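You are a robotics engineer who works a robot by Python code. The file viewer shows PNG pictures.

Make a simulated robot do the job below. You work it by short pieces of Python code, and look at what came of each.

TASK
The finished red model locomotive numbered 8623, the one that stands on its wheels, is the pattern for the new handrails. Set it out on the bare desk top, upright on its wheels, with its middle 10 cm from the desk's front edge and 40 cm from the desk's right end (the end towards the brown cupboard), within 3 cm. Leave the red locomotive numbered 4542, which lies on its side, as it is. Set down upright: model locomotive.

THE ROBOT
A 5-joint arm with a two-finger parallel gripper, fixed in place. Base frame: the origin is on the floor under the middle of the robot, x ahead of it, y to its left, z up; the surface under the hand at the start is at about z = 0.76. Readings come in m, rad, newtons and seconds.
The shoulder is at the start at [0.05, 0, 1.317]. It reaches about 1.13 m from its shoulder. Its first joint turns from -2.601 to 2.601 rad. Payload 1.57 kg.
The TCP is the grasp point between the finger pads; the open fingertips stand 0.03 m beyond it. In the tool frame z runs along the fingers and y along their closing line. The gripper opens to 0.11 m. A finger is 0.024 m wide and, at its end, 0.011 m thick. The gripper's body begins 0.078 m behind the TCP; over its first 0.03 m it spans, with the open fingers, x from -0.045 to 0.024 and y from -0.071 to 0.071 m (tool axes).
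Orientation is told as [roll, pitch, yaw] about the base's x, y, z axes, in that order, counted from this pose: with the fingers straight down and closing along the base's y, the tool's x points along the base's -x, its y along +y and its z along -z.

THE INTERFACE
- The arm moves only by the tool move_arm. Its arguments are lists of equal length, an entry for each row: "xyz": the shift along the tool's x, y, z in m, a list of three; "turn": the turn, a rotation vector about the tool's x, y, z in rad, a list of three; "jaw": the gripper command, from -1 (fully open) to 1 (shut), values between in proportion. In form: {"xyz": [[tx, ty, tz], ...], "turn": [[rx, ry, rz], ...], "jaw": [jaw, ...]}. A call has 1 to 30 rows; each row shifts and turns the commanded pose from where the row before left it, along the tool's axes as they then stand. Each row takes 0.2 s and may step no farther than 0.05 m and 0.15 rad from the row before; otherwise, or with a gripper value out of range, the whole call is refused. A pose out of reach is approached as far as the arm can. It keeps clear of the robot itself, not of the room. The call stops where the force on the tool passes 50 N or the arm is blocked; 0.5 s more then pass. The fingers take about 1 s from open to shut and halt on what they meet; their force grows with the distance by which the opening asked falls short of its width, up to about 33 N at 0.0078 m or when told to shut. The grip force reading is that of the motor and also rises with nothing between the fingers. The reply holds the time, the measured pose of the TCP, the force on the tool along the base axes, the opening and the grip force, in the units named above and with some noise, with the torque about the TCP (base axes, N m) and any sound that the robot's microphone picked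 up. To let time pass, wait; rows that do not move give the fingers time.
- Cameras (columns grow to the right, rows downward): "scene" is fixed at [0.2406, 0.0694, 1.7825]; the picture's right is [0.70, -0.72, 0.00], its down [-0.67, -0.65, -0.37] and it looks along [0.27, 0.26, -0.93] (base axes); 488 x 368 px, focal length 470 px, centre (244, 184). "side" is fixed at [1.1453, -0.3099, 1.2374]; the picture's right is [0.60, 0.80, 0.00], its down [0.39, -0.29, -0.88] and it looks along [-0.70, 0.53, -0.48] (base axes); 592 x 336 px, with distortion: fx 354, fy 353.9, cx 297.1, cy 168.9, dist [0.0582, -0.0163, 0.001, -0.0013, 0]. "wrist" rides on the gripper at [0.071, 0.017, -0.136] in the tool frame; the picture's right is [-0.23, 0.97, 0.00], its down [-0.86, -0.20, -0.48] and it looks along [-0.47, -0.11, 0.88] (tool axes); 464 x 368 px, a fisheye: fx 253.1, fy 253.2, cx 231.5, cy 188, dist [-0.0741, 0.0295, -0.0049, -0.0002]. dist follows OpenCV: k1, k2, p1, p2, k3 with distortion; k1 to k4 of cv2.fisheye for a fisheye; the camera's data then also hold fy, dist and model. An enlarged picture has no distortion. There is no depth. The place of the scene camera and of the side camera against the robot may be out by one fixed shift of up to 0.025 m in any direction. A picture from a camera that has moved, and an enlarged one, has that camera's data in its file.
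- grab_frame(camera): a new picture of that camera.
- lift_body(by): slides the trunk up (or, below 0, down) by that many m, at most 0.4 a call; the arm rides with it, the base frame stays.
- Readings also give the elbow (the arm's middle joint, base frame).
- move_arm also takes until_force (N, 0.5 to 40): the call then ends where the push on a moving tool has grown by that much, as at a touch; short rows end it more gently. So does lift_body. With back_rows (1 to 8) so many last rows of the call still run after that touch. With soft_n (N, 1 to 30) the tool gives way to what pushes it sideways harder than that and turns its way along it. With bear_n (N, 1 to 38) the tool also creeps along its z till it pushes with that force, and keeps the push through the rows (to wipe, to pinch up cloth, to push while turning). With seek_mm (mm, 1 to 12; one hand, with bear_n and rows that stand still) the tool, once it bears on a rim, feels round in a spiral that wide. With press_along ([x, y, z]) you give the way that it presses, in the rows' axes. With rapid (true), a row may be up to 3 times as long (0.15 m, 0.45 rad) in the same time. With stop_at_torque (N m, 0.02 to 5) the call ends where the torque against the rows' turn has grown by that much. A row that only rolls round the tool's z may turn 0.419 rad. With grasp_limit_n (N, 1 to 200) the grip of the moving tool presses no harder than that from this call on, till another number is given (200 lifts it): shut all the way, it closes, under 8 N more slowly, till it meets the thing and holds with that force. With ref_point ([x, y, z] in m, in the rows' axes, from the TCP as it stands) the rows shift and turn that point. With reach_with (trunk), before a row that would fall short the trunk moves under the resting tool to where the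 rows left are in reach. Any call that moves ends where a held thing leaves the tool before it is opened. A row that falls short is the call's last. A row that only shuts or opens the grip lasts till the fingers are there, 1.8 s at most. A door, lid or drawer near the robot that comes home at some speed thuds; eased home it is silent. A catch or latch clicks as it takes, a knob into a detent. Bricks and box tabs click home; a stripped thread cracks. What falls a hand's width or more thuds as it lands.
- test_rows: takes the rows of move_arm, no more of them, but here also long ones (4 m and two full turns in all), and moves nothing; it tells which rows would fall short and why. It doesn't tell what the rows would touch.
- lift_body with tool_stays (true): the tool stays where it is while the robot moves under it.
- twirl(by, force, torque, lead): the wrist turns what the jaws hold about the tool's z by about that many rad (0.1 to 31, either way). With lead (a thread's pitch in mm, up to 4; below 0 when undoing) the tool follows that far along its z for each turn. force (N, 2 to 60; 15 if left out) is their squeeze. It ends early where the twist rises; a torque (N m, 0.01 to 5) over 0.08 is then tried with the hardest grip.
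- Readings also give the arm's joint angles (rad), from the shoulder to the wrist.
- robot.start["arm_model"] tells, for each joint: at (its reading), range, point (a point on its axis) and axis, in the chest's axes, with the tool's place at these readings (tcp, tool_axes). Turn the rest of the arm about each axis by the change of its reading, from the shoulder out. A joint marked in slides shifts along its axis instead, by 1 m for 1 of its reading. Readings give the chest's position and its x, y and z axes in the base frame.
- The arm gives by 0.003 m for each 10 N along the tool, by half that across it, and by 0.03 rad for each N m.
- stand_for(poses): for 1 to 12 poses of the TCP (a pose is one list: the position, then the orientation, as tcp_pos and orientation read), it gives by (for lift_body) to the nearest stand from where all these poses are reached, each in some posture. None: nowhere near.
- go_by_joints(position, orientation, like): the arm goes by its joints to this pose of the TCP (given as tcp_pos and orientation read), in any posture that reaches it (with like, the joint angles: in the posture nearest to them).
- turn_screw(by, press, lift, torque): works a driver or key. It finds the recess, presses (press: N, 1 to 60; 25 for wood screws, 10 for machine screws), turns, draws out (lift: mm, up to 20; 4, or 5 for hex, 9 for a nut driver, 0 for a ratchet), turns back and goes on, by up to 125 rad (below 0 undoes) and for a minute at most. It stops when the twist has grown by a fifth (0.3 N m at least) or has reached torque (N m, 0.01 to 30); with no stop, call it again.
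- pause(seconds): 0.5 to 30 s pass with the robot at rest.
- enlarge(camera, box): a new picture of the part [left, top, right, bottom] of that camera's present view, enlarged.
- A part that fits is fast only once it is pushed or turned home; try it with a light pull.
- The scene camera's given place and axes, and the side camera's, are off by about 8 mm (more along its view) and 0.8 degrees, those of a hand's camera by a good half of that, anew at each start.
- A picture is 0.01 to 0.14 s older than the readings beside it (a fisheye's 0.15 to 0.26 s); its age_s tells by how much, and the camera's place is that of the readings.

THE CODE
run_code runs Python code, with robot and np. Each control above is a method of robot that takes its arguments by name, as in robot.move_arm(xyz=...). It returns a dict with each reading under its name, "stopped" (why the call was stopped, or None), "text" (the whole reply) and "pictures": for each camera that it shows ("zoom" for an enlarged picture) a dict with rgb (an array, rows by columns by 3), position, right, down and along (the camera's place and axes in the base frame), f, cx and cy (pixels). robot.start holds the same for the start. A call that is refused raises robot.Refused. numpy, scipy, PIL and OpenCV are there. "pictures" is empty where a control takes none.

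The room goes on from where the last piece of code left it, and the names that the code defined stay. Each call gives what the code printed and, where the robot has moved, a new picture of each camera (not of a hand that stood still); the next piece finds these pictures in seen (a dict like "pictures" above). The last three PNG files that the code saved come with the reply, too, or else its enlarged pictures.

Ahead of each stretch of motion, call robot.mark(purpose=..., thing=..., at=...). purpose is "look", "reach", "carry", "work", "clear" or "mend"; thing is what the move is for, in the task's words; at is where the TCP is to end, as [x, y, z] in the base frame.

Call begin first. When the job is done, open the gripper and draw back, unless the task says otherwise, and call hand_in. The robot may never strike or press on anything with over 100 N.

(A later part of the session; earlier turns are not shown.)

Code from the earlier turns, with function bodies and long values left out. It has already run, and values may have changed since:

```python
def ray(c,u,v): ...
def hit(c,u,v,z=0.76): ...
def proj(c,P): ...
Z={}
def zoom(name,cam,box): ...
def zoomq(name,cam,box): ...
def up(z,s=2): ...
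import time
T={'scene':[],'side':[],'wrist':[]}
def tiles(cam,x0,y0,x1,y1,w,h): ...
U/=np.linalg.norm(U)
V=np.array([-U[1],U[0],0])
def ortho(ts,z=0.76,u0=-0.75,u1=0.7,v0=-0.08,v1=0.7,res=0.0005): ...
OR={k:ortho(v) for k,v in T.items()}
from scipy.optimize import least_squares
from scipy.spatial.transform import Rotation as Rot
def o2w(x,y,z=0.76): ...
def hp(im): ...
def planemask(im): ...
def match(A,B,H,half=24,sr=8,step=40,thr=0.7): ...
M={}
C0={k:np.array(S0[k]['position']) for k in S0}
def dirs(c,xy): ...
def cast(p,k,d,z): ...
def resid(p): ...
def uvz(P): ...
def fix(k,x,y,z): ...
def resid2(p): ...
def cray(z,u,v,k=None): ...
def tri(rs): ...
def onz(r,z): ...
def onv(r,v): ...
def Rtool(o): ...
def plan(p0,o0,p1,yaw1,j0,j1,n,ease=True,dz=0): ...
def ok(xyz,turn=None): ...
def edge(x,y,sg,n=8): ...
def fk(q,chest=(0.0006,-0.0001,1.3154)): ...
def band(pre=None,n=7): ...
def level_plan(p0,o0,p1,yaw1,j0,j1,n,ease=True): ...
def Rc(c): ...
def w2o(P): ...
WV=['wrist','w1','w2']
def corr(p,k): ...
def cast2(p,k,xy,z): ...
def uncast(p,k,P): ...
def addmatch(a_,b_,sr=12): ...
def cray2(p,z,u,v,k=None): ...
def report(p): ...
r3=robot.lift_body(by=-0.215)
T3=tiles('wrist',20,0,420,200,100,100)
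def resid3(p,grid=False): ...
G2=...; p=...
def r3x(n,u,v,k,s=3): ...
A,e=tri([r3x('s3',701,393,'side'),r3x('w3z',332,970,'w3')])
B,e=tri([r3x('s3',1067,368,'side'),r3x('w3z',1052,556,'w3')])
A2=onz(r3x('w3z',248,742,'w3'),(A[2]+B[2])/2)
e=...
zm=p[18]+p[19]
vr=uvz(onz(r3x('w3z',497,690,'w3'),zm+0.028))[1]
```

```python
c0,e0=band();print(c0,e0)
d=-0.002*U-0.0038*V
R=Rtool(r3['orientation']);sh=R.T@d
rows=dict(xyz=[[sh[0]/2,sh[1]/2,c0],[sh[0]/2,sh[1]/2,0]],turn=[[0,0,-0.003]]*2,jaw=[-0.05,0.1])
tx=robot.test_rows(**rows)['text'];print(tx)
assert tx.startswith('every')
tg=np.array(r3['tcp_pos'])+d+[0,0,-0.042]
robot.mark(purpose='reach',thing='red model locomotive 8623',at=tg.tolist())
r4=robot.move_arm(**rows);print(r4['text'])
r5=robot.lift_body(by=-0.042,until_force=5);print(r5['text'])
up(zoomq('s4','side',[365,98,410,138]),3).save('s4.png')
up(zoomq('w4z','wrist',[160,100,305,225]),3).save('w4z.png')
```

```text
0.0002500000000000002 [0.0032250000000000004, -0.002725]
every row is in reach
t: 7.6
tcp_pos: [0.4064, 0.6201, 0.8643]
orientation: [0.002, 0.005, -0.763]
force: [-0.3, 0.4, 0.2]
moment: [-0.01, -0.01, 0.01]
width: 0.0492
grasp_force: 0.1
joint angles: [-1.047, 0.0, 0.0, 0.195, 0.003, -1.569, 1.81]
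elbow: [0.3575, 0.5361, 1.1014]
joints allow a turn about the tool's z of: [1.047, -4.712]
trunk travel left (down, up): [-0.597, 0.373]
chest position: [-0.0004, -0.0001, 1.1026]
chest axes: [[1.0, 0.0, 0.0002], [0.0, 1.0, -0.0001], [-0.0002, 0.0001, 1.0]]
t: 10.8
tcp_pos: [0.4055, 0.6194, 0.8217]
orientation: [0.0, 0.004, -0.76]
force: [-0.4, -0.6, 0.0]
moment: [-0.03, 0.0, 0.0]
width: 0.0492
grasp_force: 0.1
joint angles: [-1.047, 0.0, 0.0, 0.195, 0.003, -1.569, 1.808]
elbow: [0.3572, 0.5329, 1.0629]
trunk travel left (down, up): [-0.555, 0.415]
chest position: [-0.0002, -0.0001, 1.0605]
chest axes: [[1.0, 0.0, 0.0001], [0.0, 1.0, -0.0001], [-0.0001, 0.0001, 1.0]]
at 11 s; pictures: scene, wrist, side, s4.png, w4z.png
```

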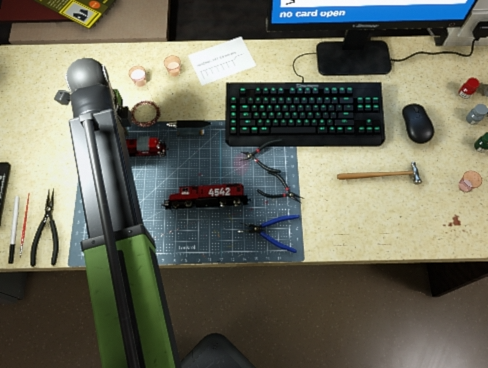

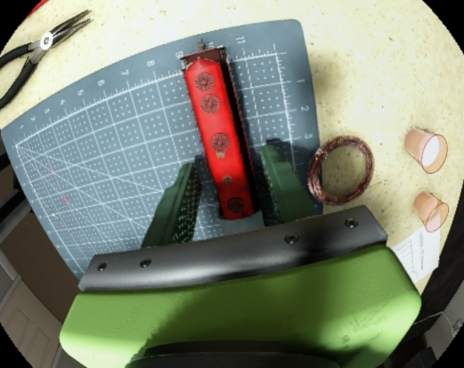

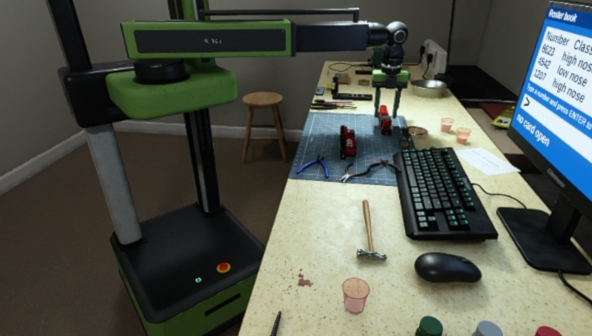

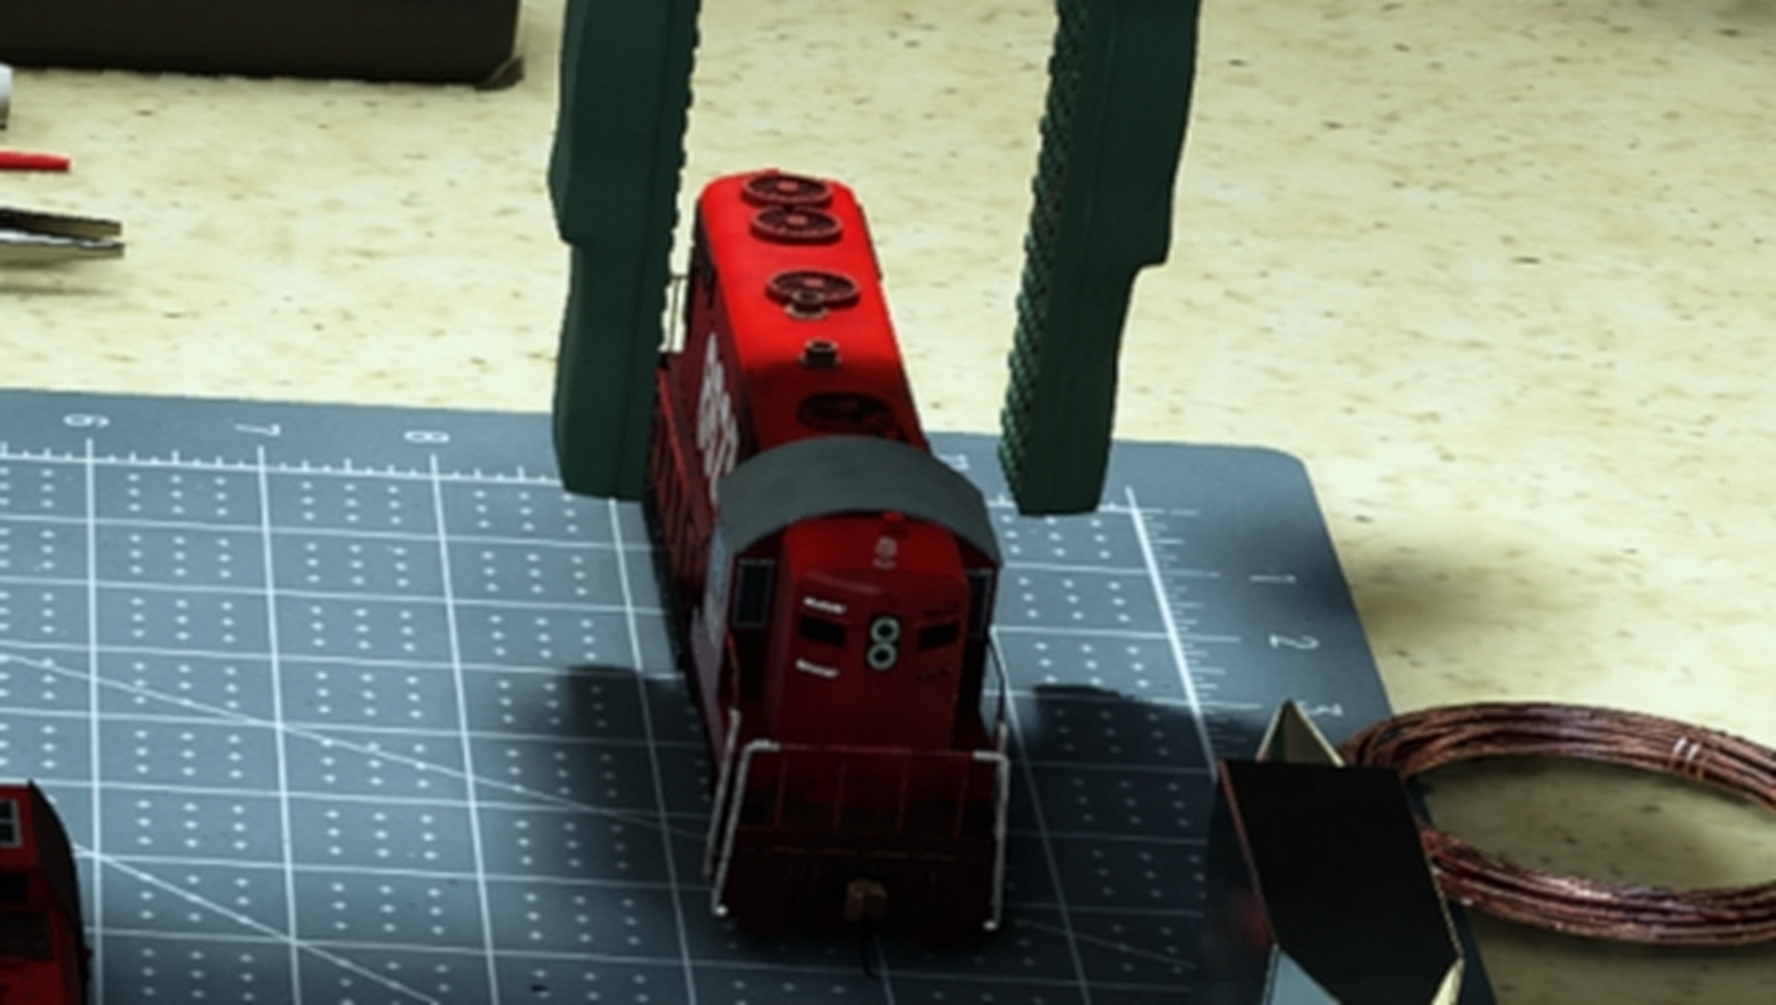

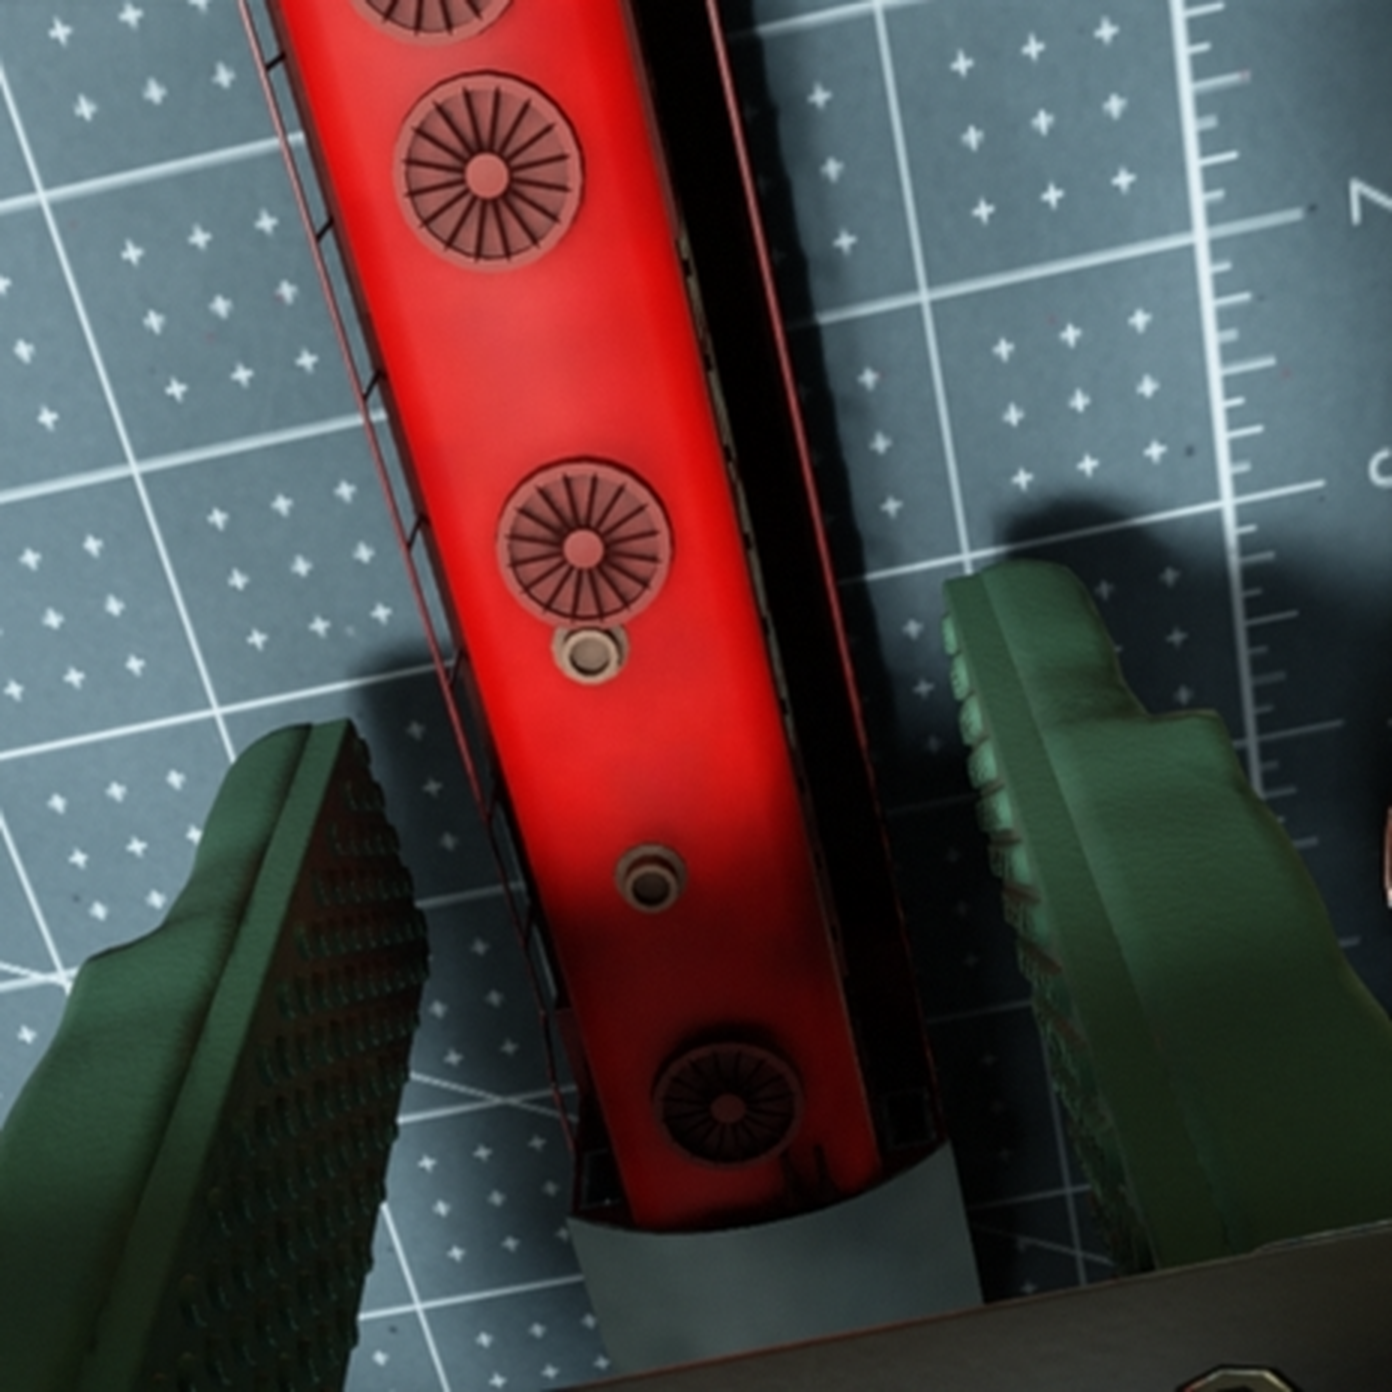

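```python
def wray(z,u,v):
    R=Rc(z);o,d=ray(z,u,v);return o+R@p[0:3],Rot.from_rotvec(R@p[3:6]).apply(d)
def w3x(n,u,v,s=3): return wray(Z[n],(u+.5)/s-.5,(v+.5)/s-.5)
A,e=tri([r3x('s4',640,500,'side'),w3x('w4z',428,945)]);print(uvz(A),e)
B,e=tri([r3x('s4',1002,476,'side'),w3x('w4z',945,580)]);print(uvz(B),e)
P,e=tri([r3x('s4',820,348,'side'),w3x('w4z',651,885)]);print('stack',uvz(P),e,'tips',uvz((A+B)/2))
assert min(A[2],B[2])>0.780
robot.mark(purpose='reach',thing='red model locomotive 8623',at=r5['tcp_pos'])
r6=robot.move_arm(xyz=[[0,0,0]],turn=[[0,0,0]],jaw=[1],grasp_limit_n=15);print(r6['text'])
up(zoomq('s5','side',[365,98,410,138]),2).save('s5.png')
up(zoomq('w5z','wrist',[160,100,305,225]),2).save('w5z.png')
```

```text
[-0.3875  0.2497  0.7828] [np.float64(0.5), np.float64(0.5)]
[-0.4108  0.3013  0.7801] [np.float64(0.3), np.float64(0.3)]
stack [-0.3985  0.2729  0.8019] [np.float64(0.2), np.float64(0.2)] tips [-0.3992  0.2755  0.7814]
t: 12.7
tcp_pos: [0.4055, 0.6189, 0.8217]
orientation: [0.002, 0.004, -0.76]
force: [0.1, -0.3, 0.0]
mean force: [0.08, 0.01, 0.15]
moment: [0.04, 0.02, 0.0]
width: 0.0224
grasp_force: 12.7
joint angles: [-1.047, 0.0, 0.0, 0.194, 0.003, -1.569, 1.81]
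elbow: [0.3571, 0.5301, 1.0636]
joints allow a turn about the tool's z of: [1.047, -4.712]
trunk travel left (down, up): [-0.555, 0.415]
chest position: [-0.0001, -0.0002, 1.0605]
chest axes: [[1.0, 0.0, 0.0001], [0.0, 1.0, 0.0], [-0.0001, 0.0, 1.0]]
at 13 s; pictures: scene, wrist, side, s5.png, w5z.png
```

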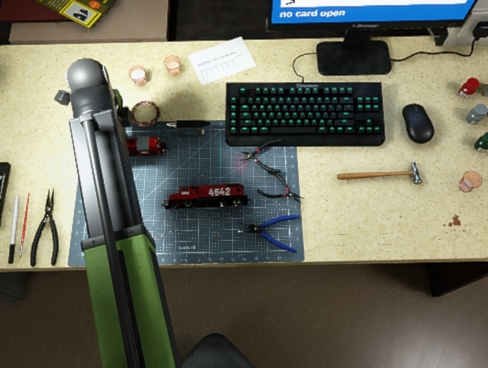

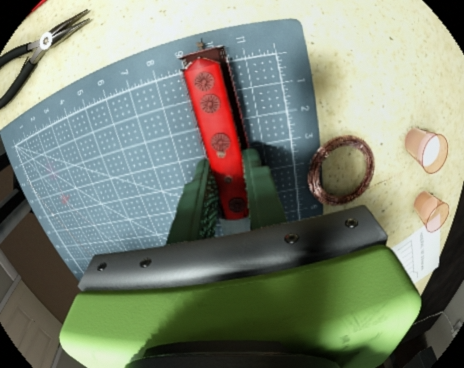

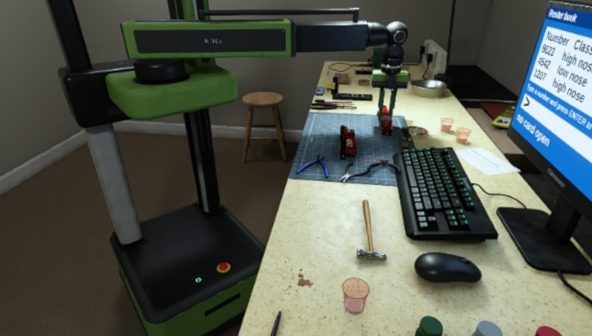

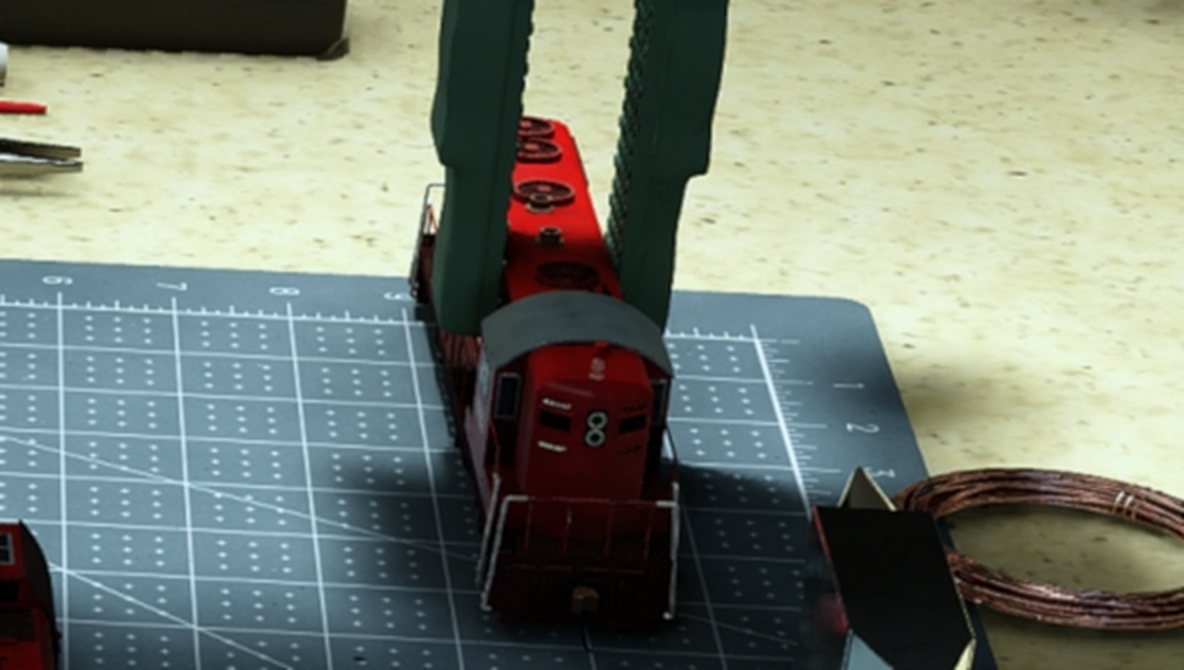

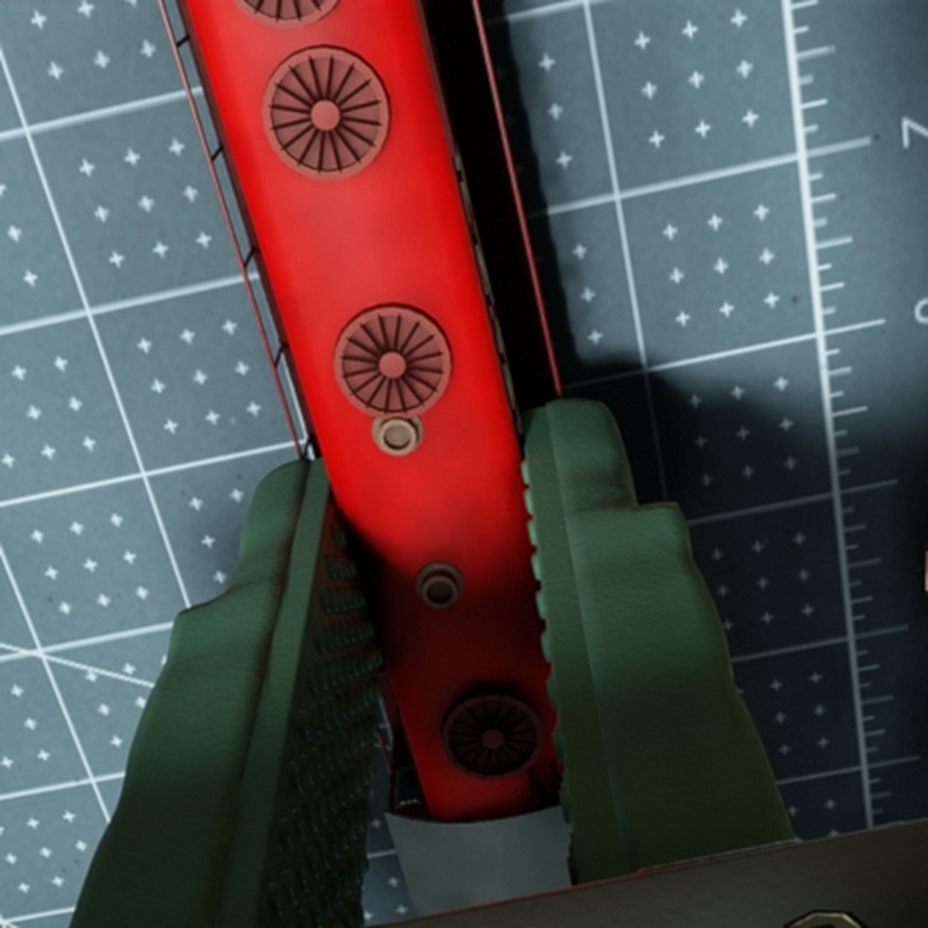

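```python
zd=p[18]
corner=cast2(p,'wrist',np.array([1801,930])*1.5,zd)[0]
e1=cast2(p,'side',np.array([100,933])*1.5,zd)[0];e2=cast2(p,'side',np.array([1500,937])*1.5,zd)[0]
Ud=(e2-e1)/np.linalg.norm(e2-e1);Vd=np.array([-Ud[1],Ud[0],0]);yawD=np.arctan2(Ud[1],Ud[0])
goal=corner-0.40*Ud+0.10*Vd
off=np.array(r6['tcp_pos'])-G2;off[2]=0
goal_tcp=goal+off;goal_tcp[2]=r6['tcp_pos'][2]-0.002
print(corner,(corner-e1)@Vd,yawD,goal,uvz(goal),goal_tcp)
robot.mark(purpose='carry',thing='red model locomotive 8623',at=goal_tcp.tolist())
r7=robot.lift_body(by=0.08);print(r7['text'])
up(zoomq('s6','side',[355,75,425,140]),2).save('s6.png')
up(zoomq('w6z','wrist',[160,100,305,225]),2).save('w6z.png')
up(Z['corner0'],2).save('corner0.png')
```

```text
[ 0.9342 -0.2886  0.7487] 0.0009172245779432915 -0.7782888824081893 [0.7196 0.0634 0.7487] [0.2103 0.0992 0.7487] [0.718  0.0658 0.8197]
t: 14.1
tcp_pos: [0.4074, 0.6208, 0.9041]
orientation: [0.0, 0.004, -0.76]
force: [-0.8, 0.2, -2.8]
moment: [0.02, 0.03, 0.04]
width: 0.0223
grasp_force: 12.5
joint angles: [-1.049, 0.0, 0.0, 0.195, 0.003, -1.569, 1.81]
elbow: [0.3584, 0.5344, 1.1414]
trunk travel left (down, up): [-0.635, 0.335]
chest position: [-0.0002, -0.0, 1.1406]
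chest axes: [[1.0, 0.0, 0.0], [0.0, 1.0, -0.0002], [0.0, 0.0002, 1.0]]
at 14 s; pictures: scene, wrist, side, s6.png, w6z.png, corner0.png
```

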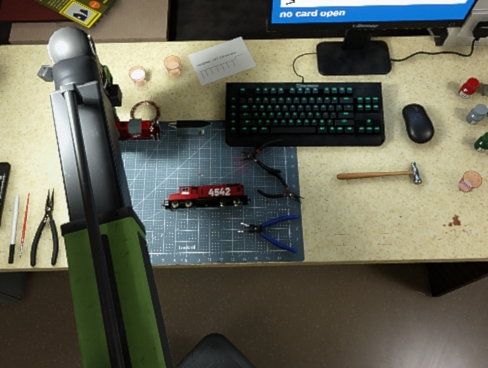

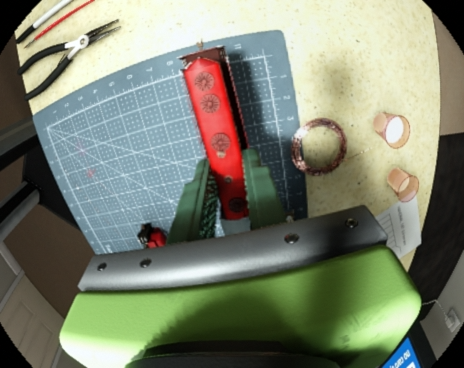

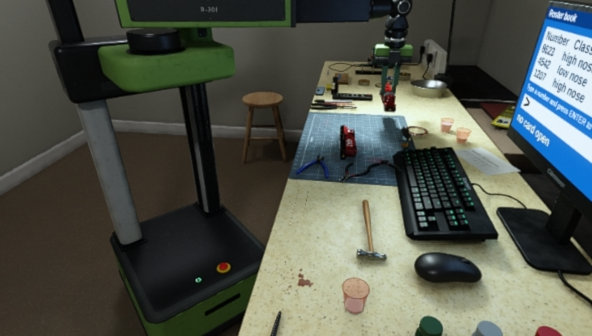

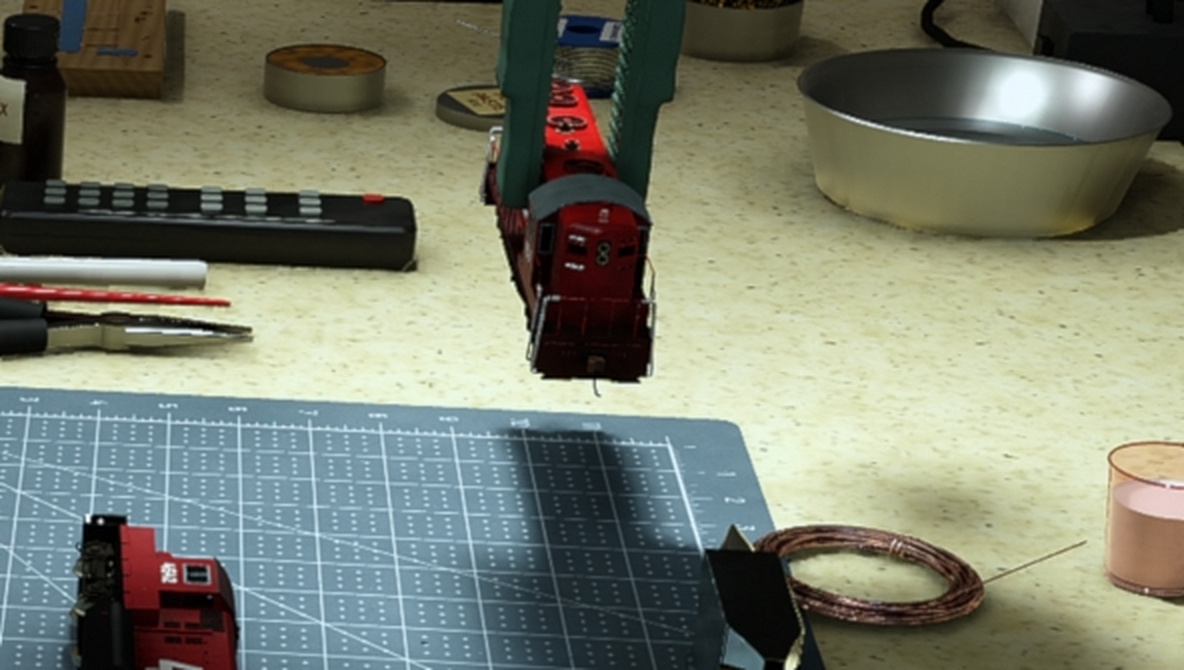

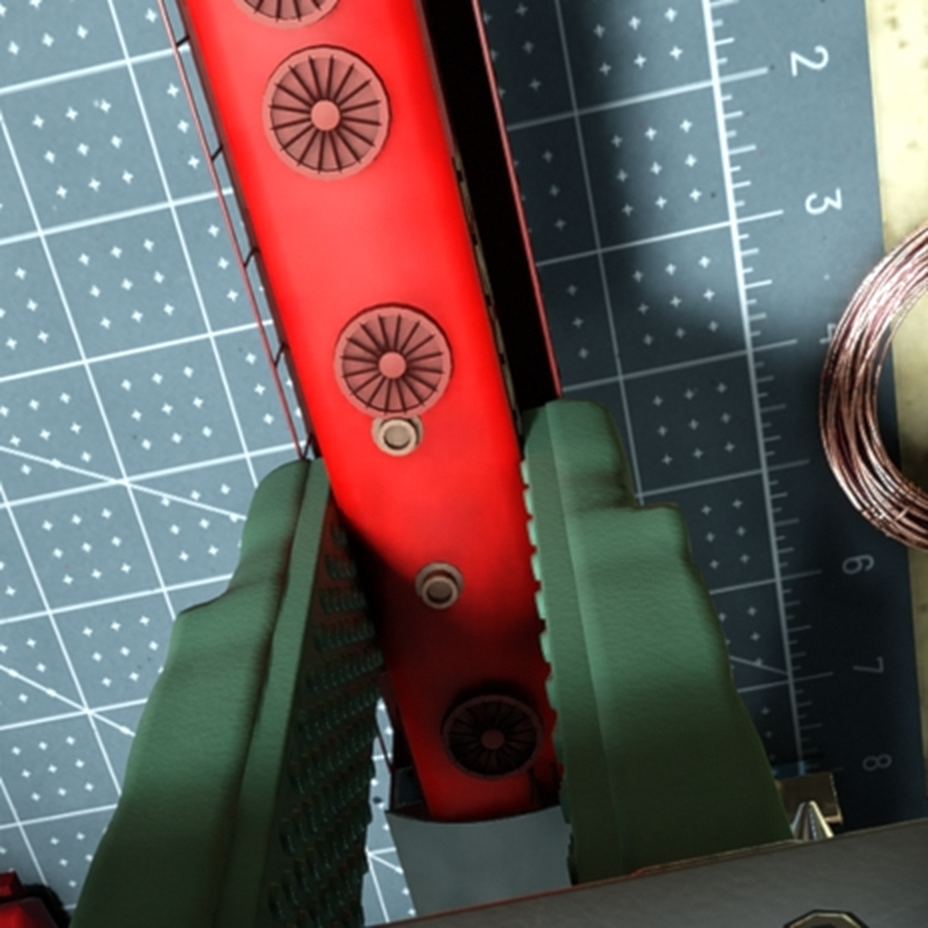

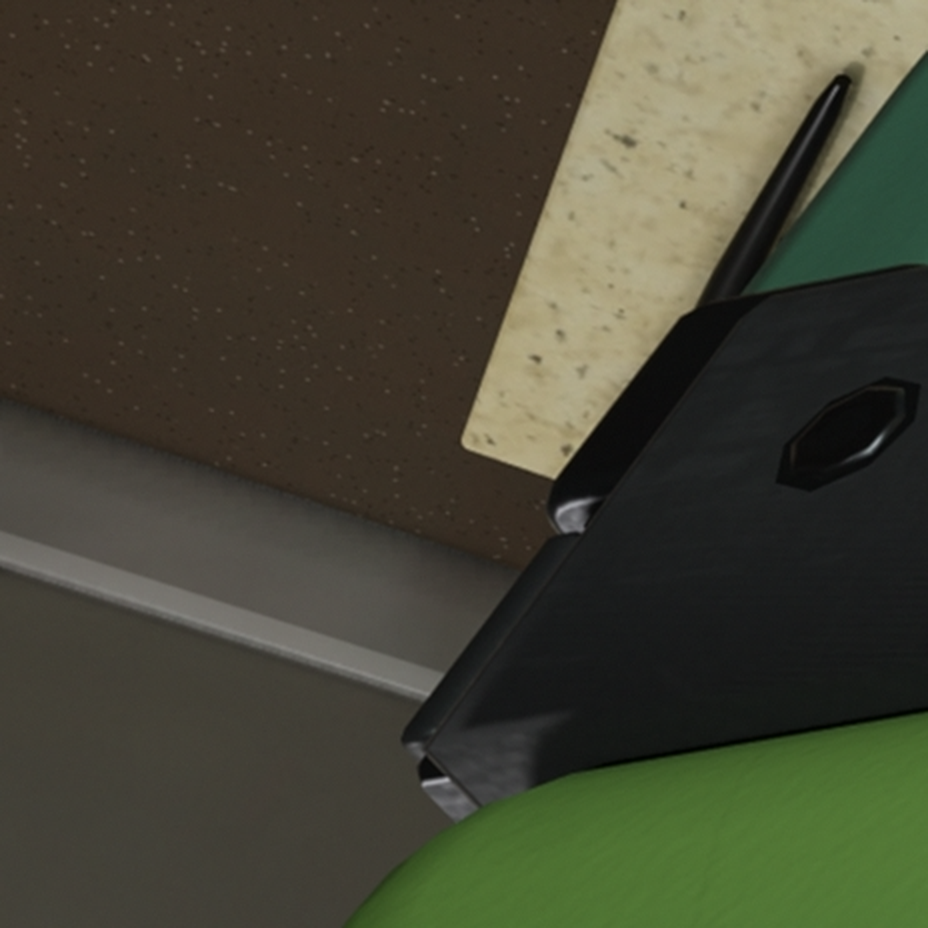

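```python
import re
def plan2(p0,o0,p1,yaw1,n,c0,c1):
    w=np.minimum(1,np.minimum(np.arange(n)+1,n-np.arange(n))/4.);s=np.r_[0,np.cumsum(w)/w.sum()]
    d=np.array([p1[0]-p0[0],p1[1]-p0[1],-c1]);Ra=Rtool(o0);xyz=[];turn=[]
    for i in range(n):
        R=Rot.from_euler('z',(yaw1-o0[2])*s[i]).as_matrix()@Ra;R2=Rot.from_euler('z',(yaw1-o0[2])*s[i+1]).as_matrix()@Ra
        xyz.append((R.T@d*(s[i+1]-s[i])).tolist());turn.append(Rot.from_matrix(R.T@R2).as_rotvec().tolist())
    xyz[0][2]+=c0
    return dict(xyz=xyz,turn=turn,jaw=[1]*n)
c0,e0=band();print(c0,e0)
print(fk(r7['joint angles'],r7['chest position']))
pst=np.array([0.4060,0.6200,0.903]);ost=[0.001,0.004,-0.761]
for c1 in np.arange(-0.002,0.0021,0.0005):
    print(round(c1,4),[robot.test_rows(**plan2(pst,ost,goal_tcp,-0.776,n,c0,c1))['text'][:34] for n in (19,20,21)])
```

```text
0.0002500000000000002 [0.0032250000000000004, -0.002725]
(array([0.406 , 0.6206, 0.9027]), array([ 0.001 ,  0.0034, -0.7612]))
-0.002 ['would fall short: row 13, 16 (row ', 'would fall short: row 13, 16 (row ', 'would fall short: row 13, 16 (row ']
-0.0015 ['would fall short: row 13, 16 (row ', 'would fall short: row 14 (row 14: ', 'would fall short: row 14 (row 14: ']
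-0.001 ['would fall short: row 14 (row 14: ', 'would fall short: row 14 (row 14: ', 'would fall short: row 14 (row 14: ']
-0.0005 ['would fall short: row 14 (row 14: ', 'would fall short: row 14 (row 14: ', 'would fall short: row 14 (row 14: ']
0.0 ['would fall short: row 14 (row 14: ', 'would fall short: row 14 (row 14: ', 'would fall short: row 16 (row 16: ']
0.0005 ['would fall short: row 16 (row 16: ', 'would fall short: row 16 (row 16: ', 'would fall short: row 16 (row 16: ']
0.001 ['would fall short: row 16 (row 16: ', 'would fall short: row 16, 20 (row ', 'would fall short: row 16 (row 16: ']
0.0015 ['would fall short: row 16 (row 16: ', 'would fall short: row 16, 20 (row ', 'would fall short: row 16, 20 (row ']
0.002 ['every row is in reach', 'every row is in reach', 'every row is in reach']
at 14 s; pictures: scene, wrist, side
```

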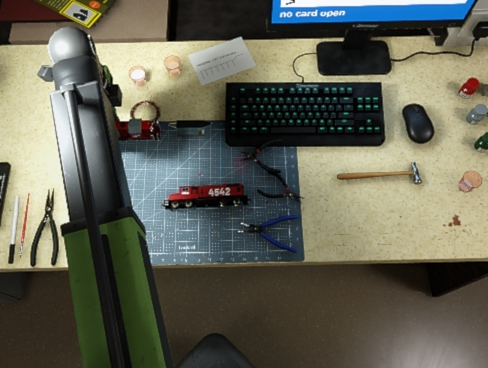

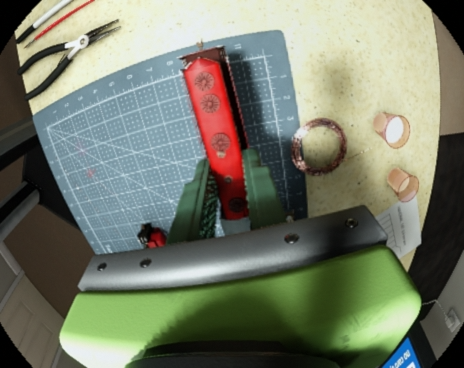

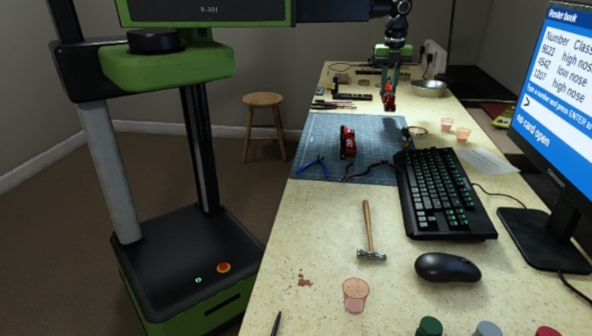

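```python
print(robot.test_rows(**plan2(pst,ost,goal_tcp,-0.776,20,c0,0))['text'])
def short(t): 
    return 'ok' if t.startswith('every') else t.split('(')[0].replace('would fall short: row','').strip()
for c1 in np.arange(0.002,0.0066,0.0005):
    print(round(c1,4),[short(robot.test_rows(**plan2(pst,ost,goal_tcp,-0.776,n,c0,c1))['text']) for n in (18,20,23,27,30)])
```

```text
would fall short: row 14 (row 14: the arm can't take that pose from this posture; short by 0.027 m and 0.0 rad; another posture of the arm reaches the last pose; with reach_with the robot looks for a place from which the rows are in reach)
0.002 ['ok', 'ok', 'ok', 'ok', 'ok']
0.0025 ['ok', 'ok', 'ok', 'ok', 'ok']
0.003 ['6, 14', 'ok', 'ok', 'ok', 'ok']
0.0035 ['5, 16', '6, 16, 20', 'ok', 'ok', 'ok']
0.004 ['5, 16', '5, 16, 20', '9, 16, 20', '20', '20']
0.0045 ['5, 16', '5, 16, 20', '9, 16, 20', '9', '20']
0.005 ['5', '5, 16, 20', '6', '9', '20']
0.0055 ['5', '5', '6', '9', '20']
0.006 ['5', '5', '5', '9', '20']
0.0065 ['5', '5', '5', '6, 27', '20']
at 14 s; pictures: scene, wrist, side
```

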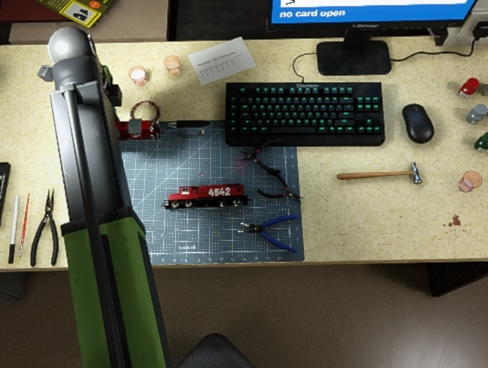

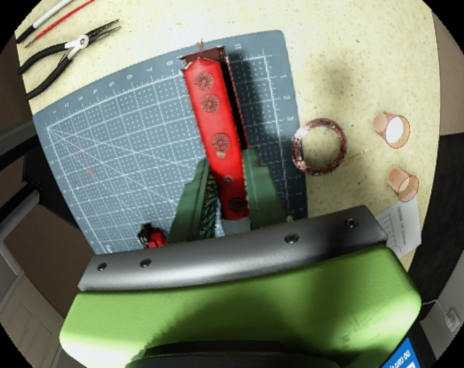

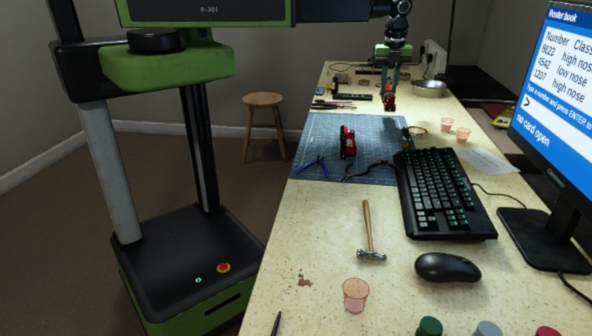

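```python
rows=plan2(pst,ost,goal_tcp,-0.776,21,c0,0.0023)
cc,ee=band(rows);print(cc,ee)
c1=0.0023+(cc if ee[0]-ee[1]>0.0055 else 0)
rows=plan2(pst,ost,goal_tcp,-0.776,21,c0,c1)
tx=robot.test_rows(**rows)['text'];print(c1,tx)
assert tx.startswith('every')
robot.mark(purpose='carry',thing='red model locomotive 8623',at=goal_tcp.tolist())
r8=robot.move_arm(**rows);print(r8['text']);print(uvz(r8['tcp_pos']),uvz(goal_tcp))
up(robot.grab_frame(camera='wrist')['pictures']['wrist'],3).save('w7.png')
up(robot.grab_frame(camera='side')['pictures']['side'],3).save('s7.png')
```

```text
-0.001225 [0.001825, -0.004275]
0.001075 would fall short: row 16 (row 16: the arm can't take that pose from this posture; short by 0.012 m and 0.0 rad; another posture of the arm reaches the last pose; with reach_with the robot looks for a place from which the rows are in reach)
Traceback (most recent call last):
  File "code22", line 7, in <module>
    assert tx.startswith('every')
           ~~~~~~~~~~~~~^^^^^^^^^
AssertionError
at 14 s; pictures: scene, wrist, side
```

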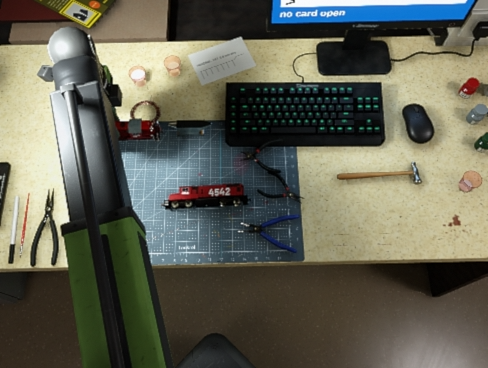

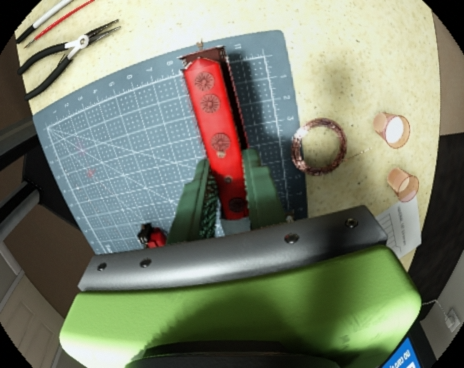

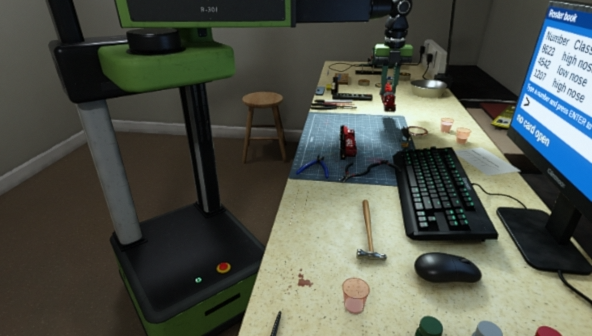

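```python
t0=time.time()
rows=plan2(pst,ost,goal_tcp,-0.776,21,c0,0.0023)
for k in (1,5,9,13,17):
    print(k,band(dict(xyz=rows['xyz'][:k],turn=rows['turn'][:k]),6))
print(time.time()-t0)
for dc in (-0.001,-0.0005,0.0005,0.001):
    print(dc,[(c1,short(robot.test_rows(**plan2(pst,ost,goal_tcp,-0.776,21,c0+dc,c1))['text'])) for c1 in (0,0.0005,0.0011,0.0017,0.0023)])
print(time.time()-t0)
```

```text
1 (0.00014999999999999996, [0.00315, -0.00285])
5 (-0.0018000000000000004, [0.00115, -0.004750000000000001])
9 (-0.0018000000000000004, [0.00115, -0.004750000000000001])
13 (-0.00039999999999999996, [0.00255, -0.00335])
17 (0.0002999999999999999, [0.00315, -0.00255])
15.820844411849976
-0.001 [(0, '14'), (0.0005, '14'), (0.0011, '14'), (0.0017, '14'), (0.0023, '16, 20')]
-0.0005 [(0, '16'), (0.0005, '16'), (0.0011, '16'), (0.0017, '16, 20'), (0.0023, 'ok')]
0.0005 [(0, '16'), (0.0005, '16'), (0.0011, 'ok'), (0.0017, 'ok'), (0.0023, '5, 14')]
0.001 [(0, '5, 14'), (0.0005, '5, 14'), (0.0011, '5, 14'), (0.0017, '5, 14'), (0.0023, '5, 14')]
21.204676628112793
at 14 s; pictures: scene, wrist, side
```

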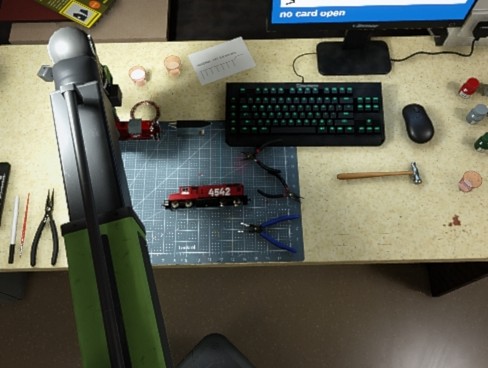

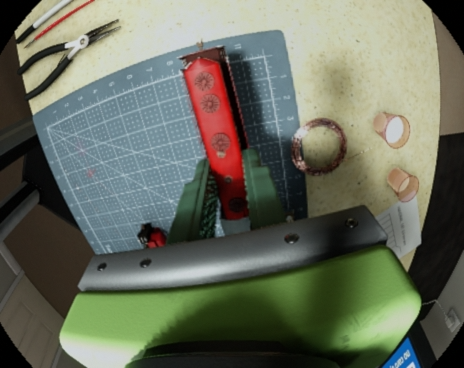

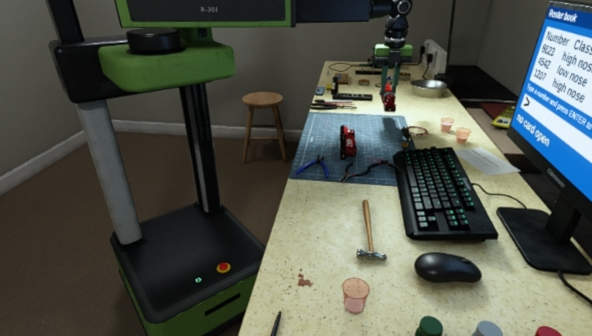

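```python
b=np.arctan2(goal_tcp[1],goal_tcp[0]-0.05);rr=np.hypot(goal_tcp[1],goal_tcp[0]-0.05)
like=[float(-b),0,0,float(rr-0.52),0.001,-1.573,float(b+0.776)]
for s_ in np.linspace(0,1,6):
    P,o=fk(np.array(r7['joint angles'])*(1-s_)+np.array(like)*s_,r7['chest position']);print(uvz(P),o)
robot.mark(purpose='carry',thing='red model locomotive 8623',at=goal_tcp.tolist())
try:
    r8=robot.go_by_joints(position=[float(goal_tcp[0]),float(goal_tcp[1]),0.9024],orientation=[0.001,0.004,-0.776],like=like)
    print(r8['text']);print(uvz(r8['tcp_pos']),uvz(goal_tcp))
    up(robot.grab_frame(camera='wrist')['pictures']['wrist'],3).save('w7.png')
    up(robot.grab_frame(camera='side')['pictures']['side'],3).save('s7.png')
except robot.Refused as e: print('refused',e)
```

```text
[-0.4038  0.277   0.9027] [ 0.001   0.0034 -0.7612]
[-0.269   0.2898  0.9027] [ 0.0008  0.0027 -0.7642]
[-0.136   0.2768  0.9027] [ 0.0005  0.0022 -0.7672]
[-0.0094  0.2394  0.9027] [-0.      0.0019 -0.7702]
[0.1062 0.1793 0.9027] [-0.0006  0.0019 -0.7732]
[0.207  0.0994 0.9027] [-0.0011  0.0022 -0.7762]
t: 17.2
tcp_pos: [0.7186, 0.0717, 0.9027]
orientation: [0.009, 0.006, -0.769]
force: [0.6, 0.2, -0.7]
moment: [0.02, 0.0, -0.03]
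width: 0.0052
grasp_force: 0.0
joint angles: [-0.103, 0.0, 0.0, 0.152, 0.009, -1.571, 0.871]
elbow: [0.6194, 0.0591, 1.1376]
trunk travel left (down, up): [-0.636, 0.334]
chest position: [-0.0003, -0.0002, 1.1408]
chest axes: [[1.0, 0.0, 0.0001], [0.0, 1.0, 0.0], [-0.0001, 0.0, 1.0]]
stopped: the held thing left the tool; the commanded pose is now the measured one
[0.2038 0.1044 0.9027] [0.2075 0.0998 0.8197]
at 17 s; pictures: scene, wrist, side, w7.png, s7.png
```

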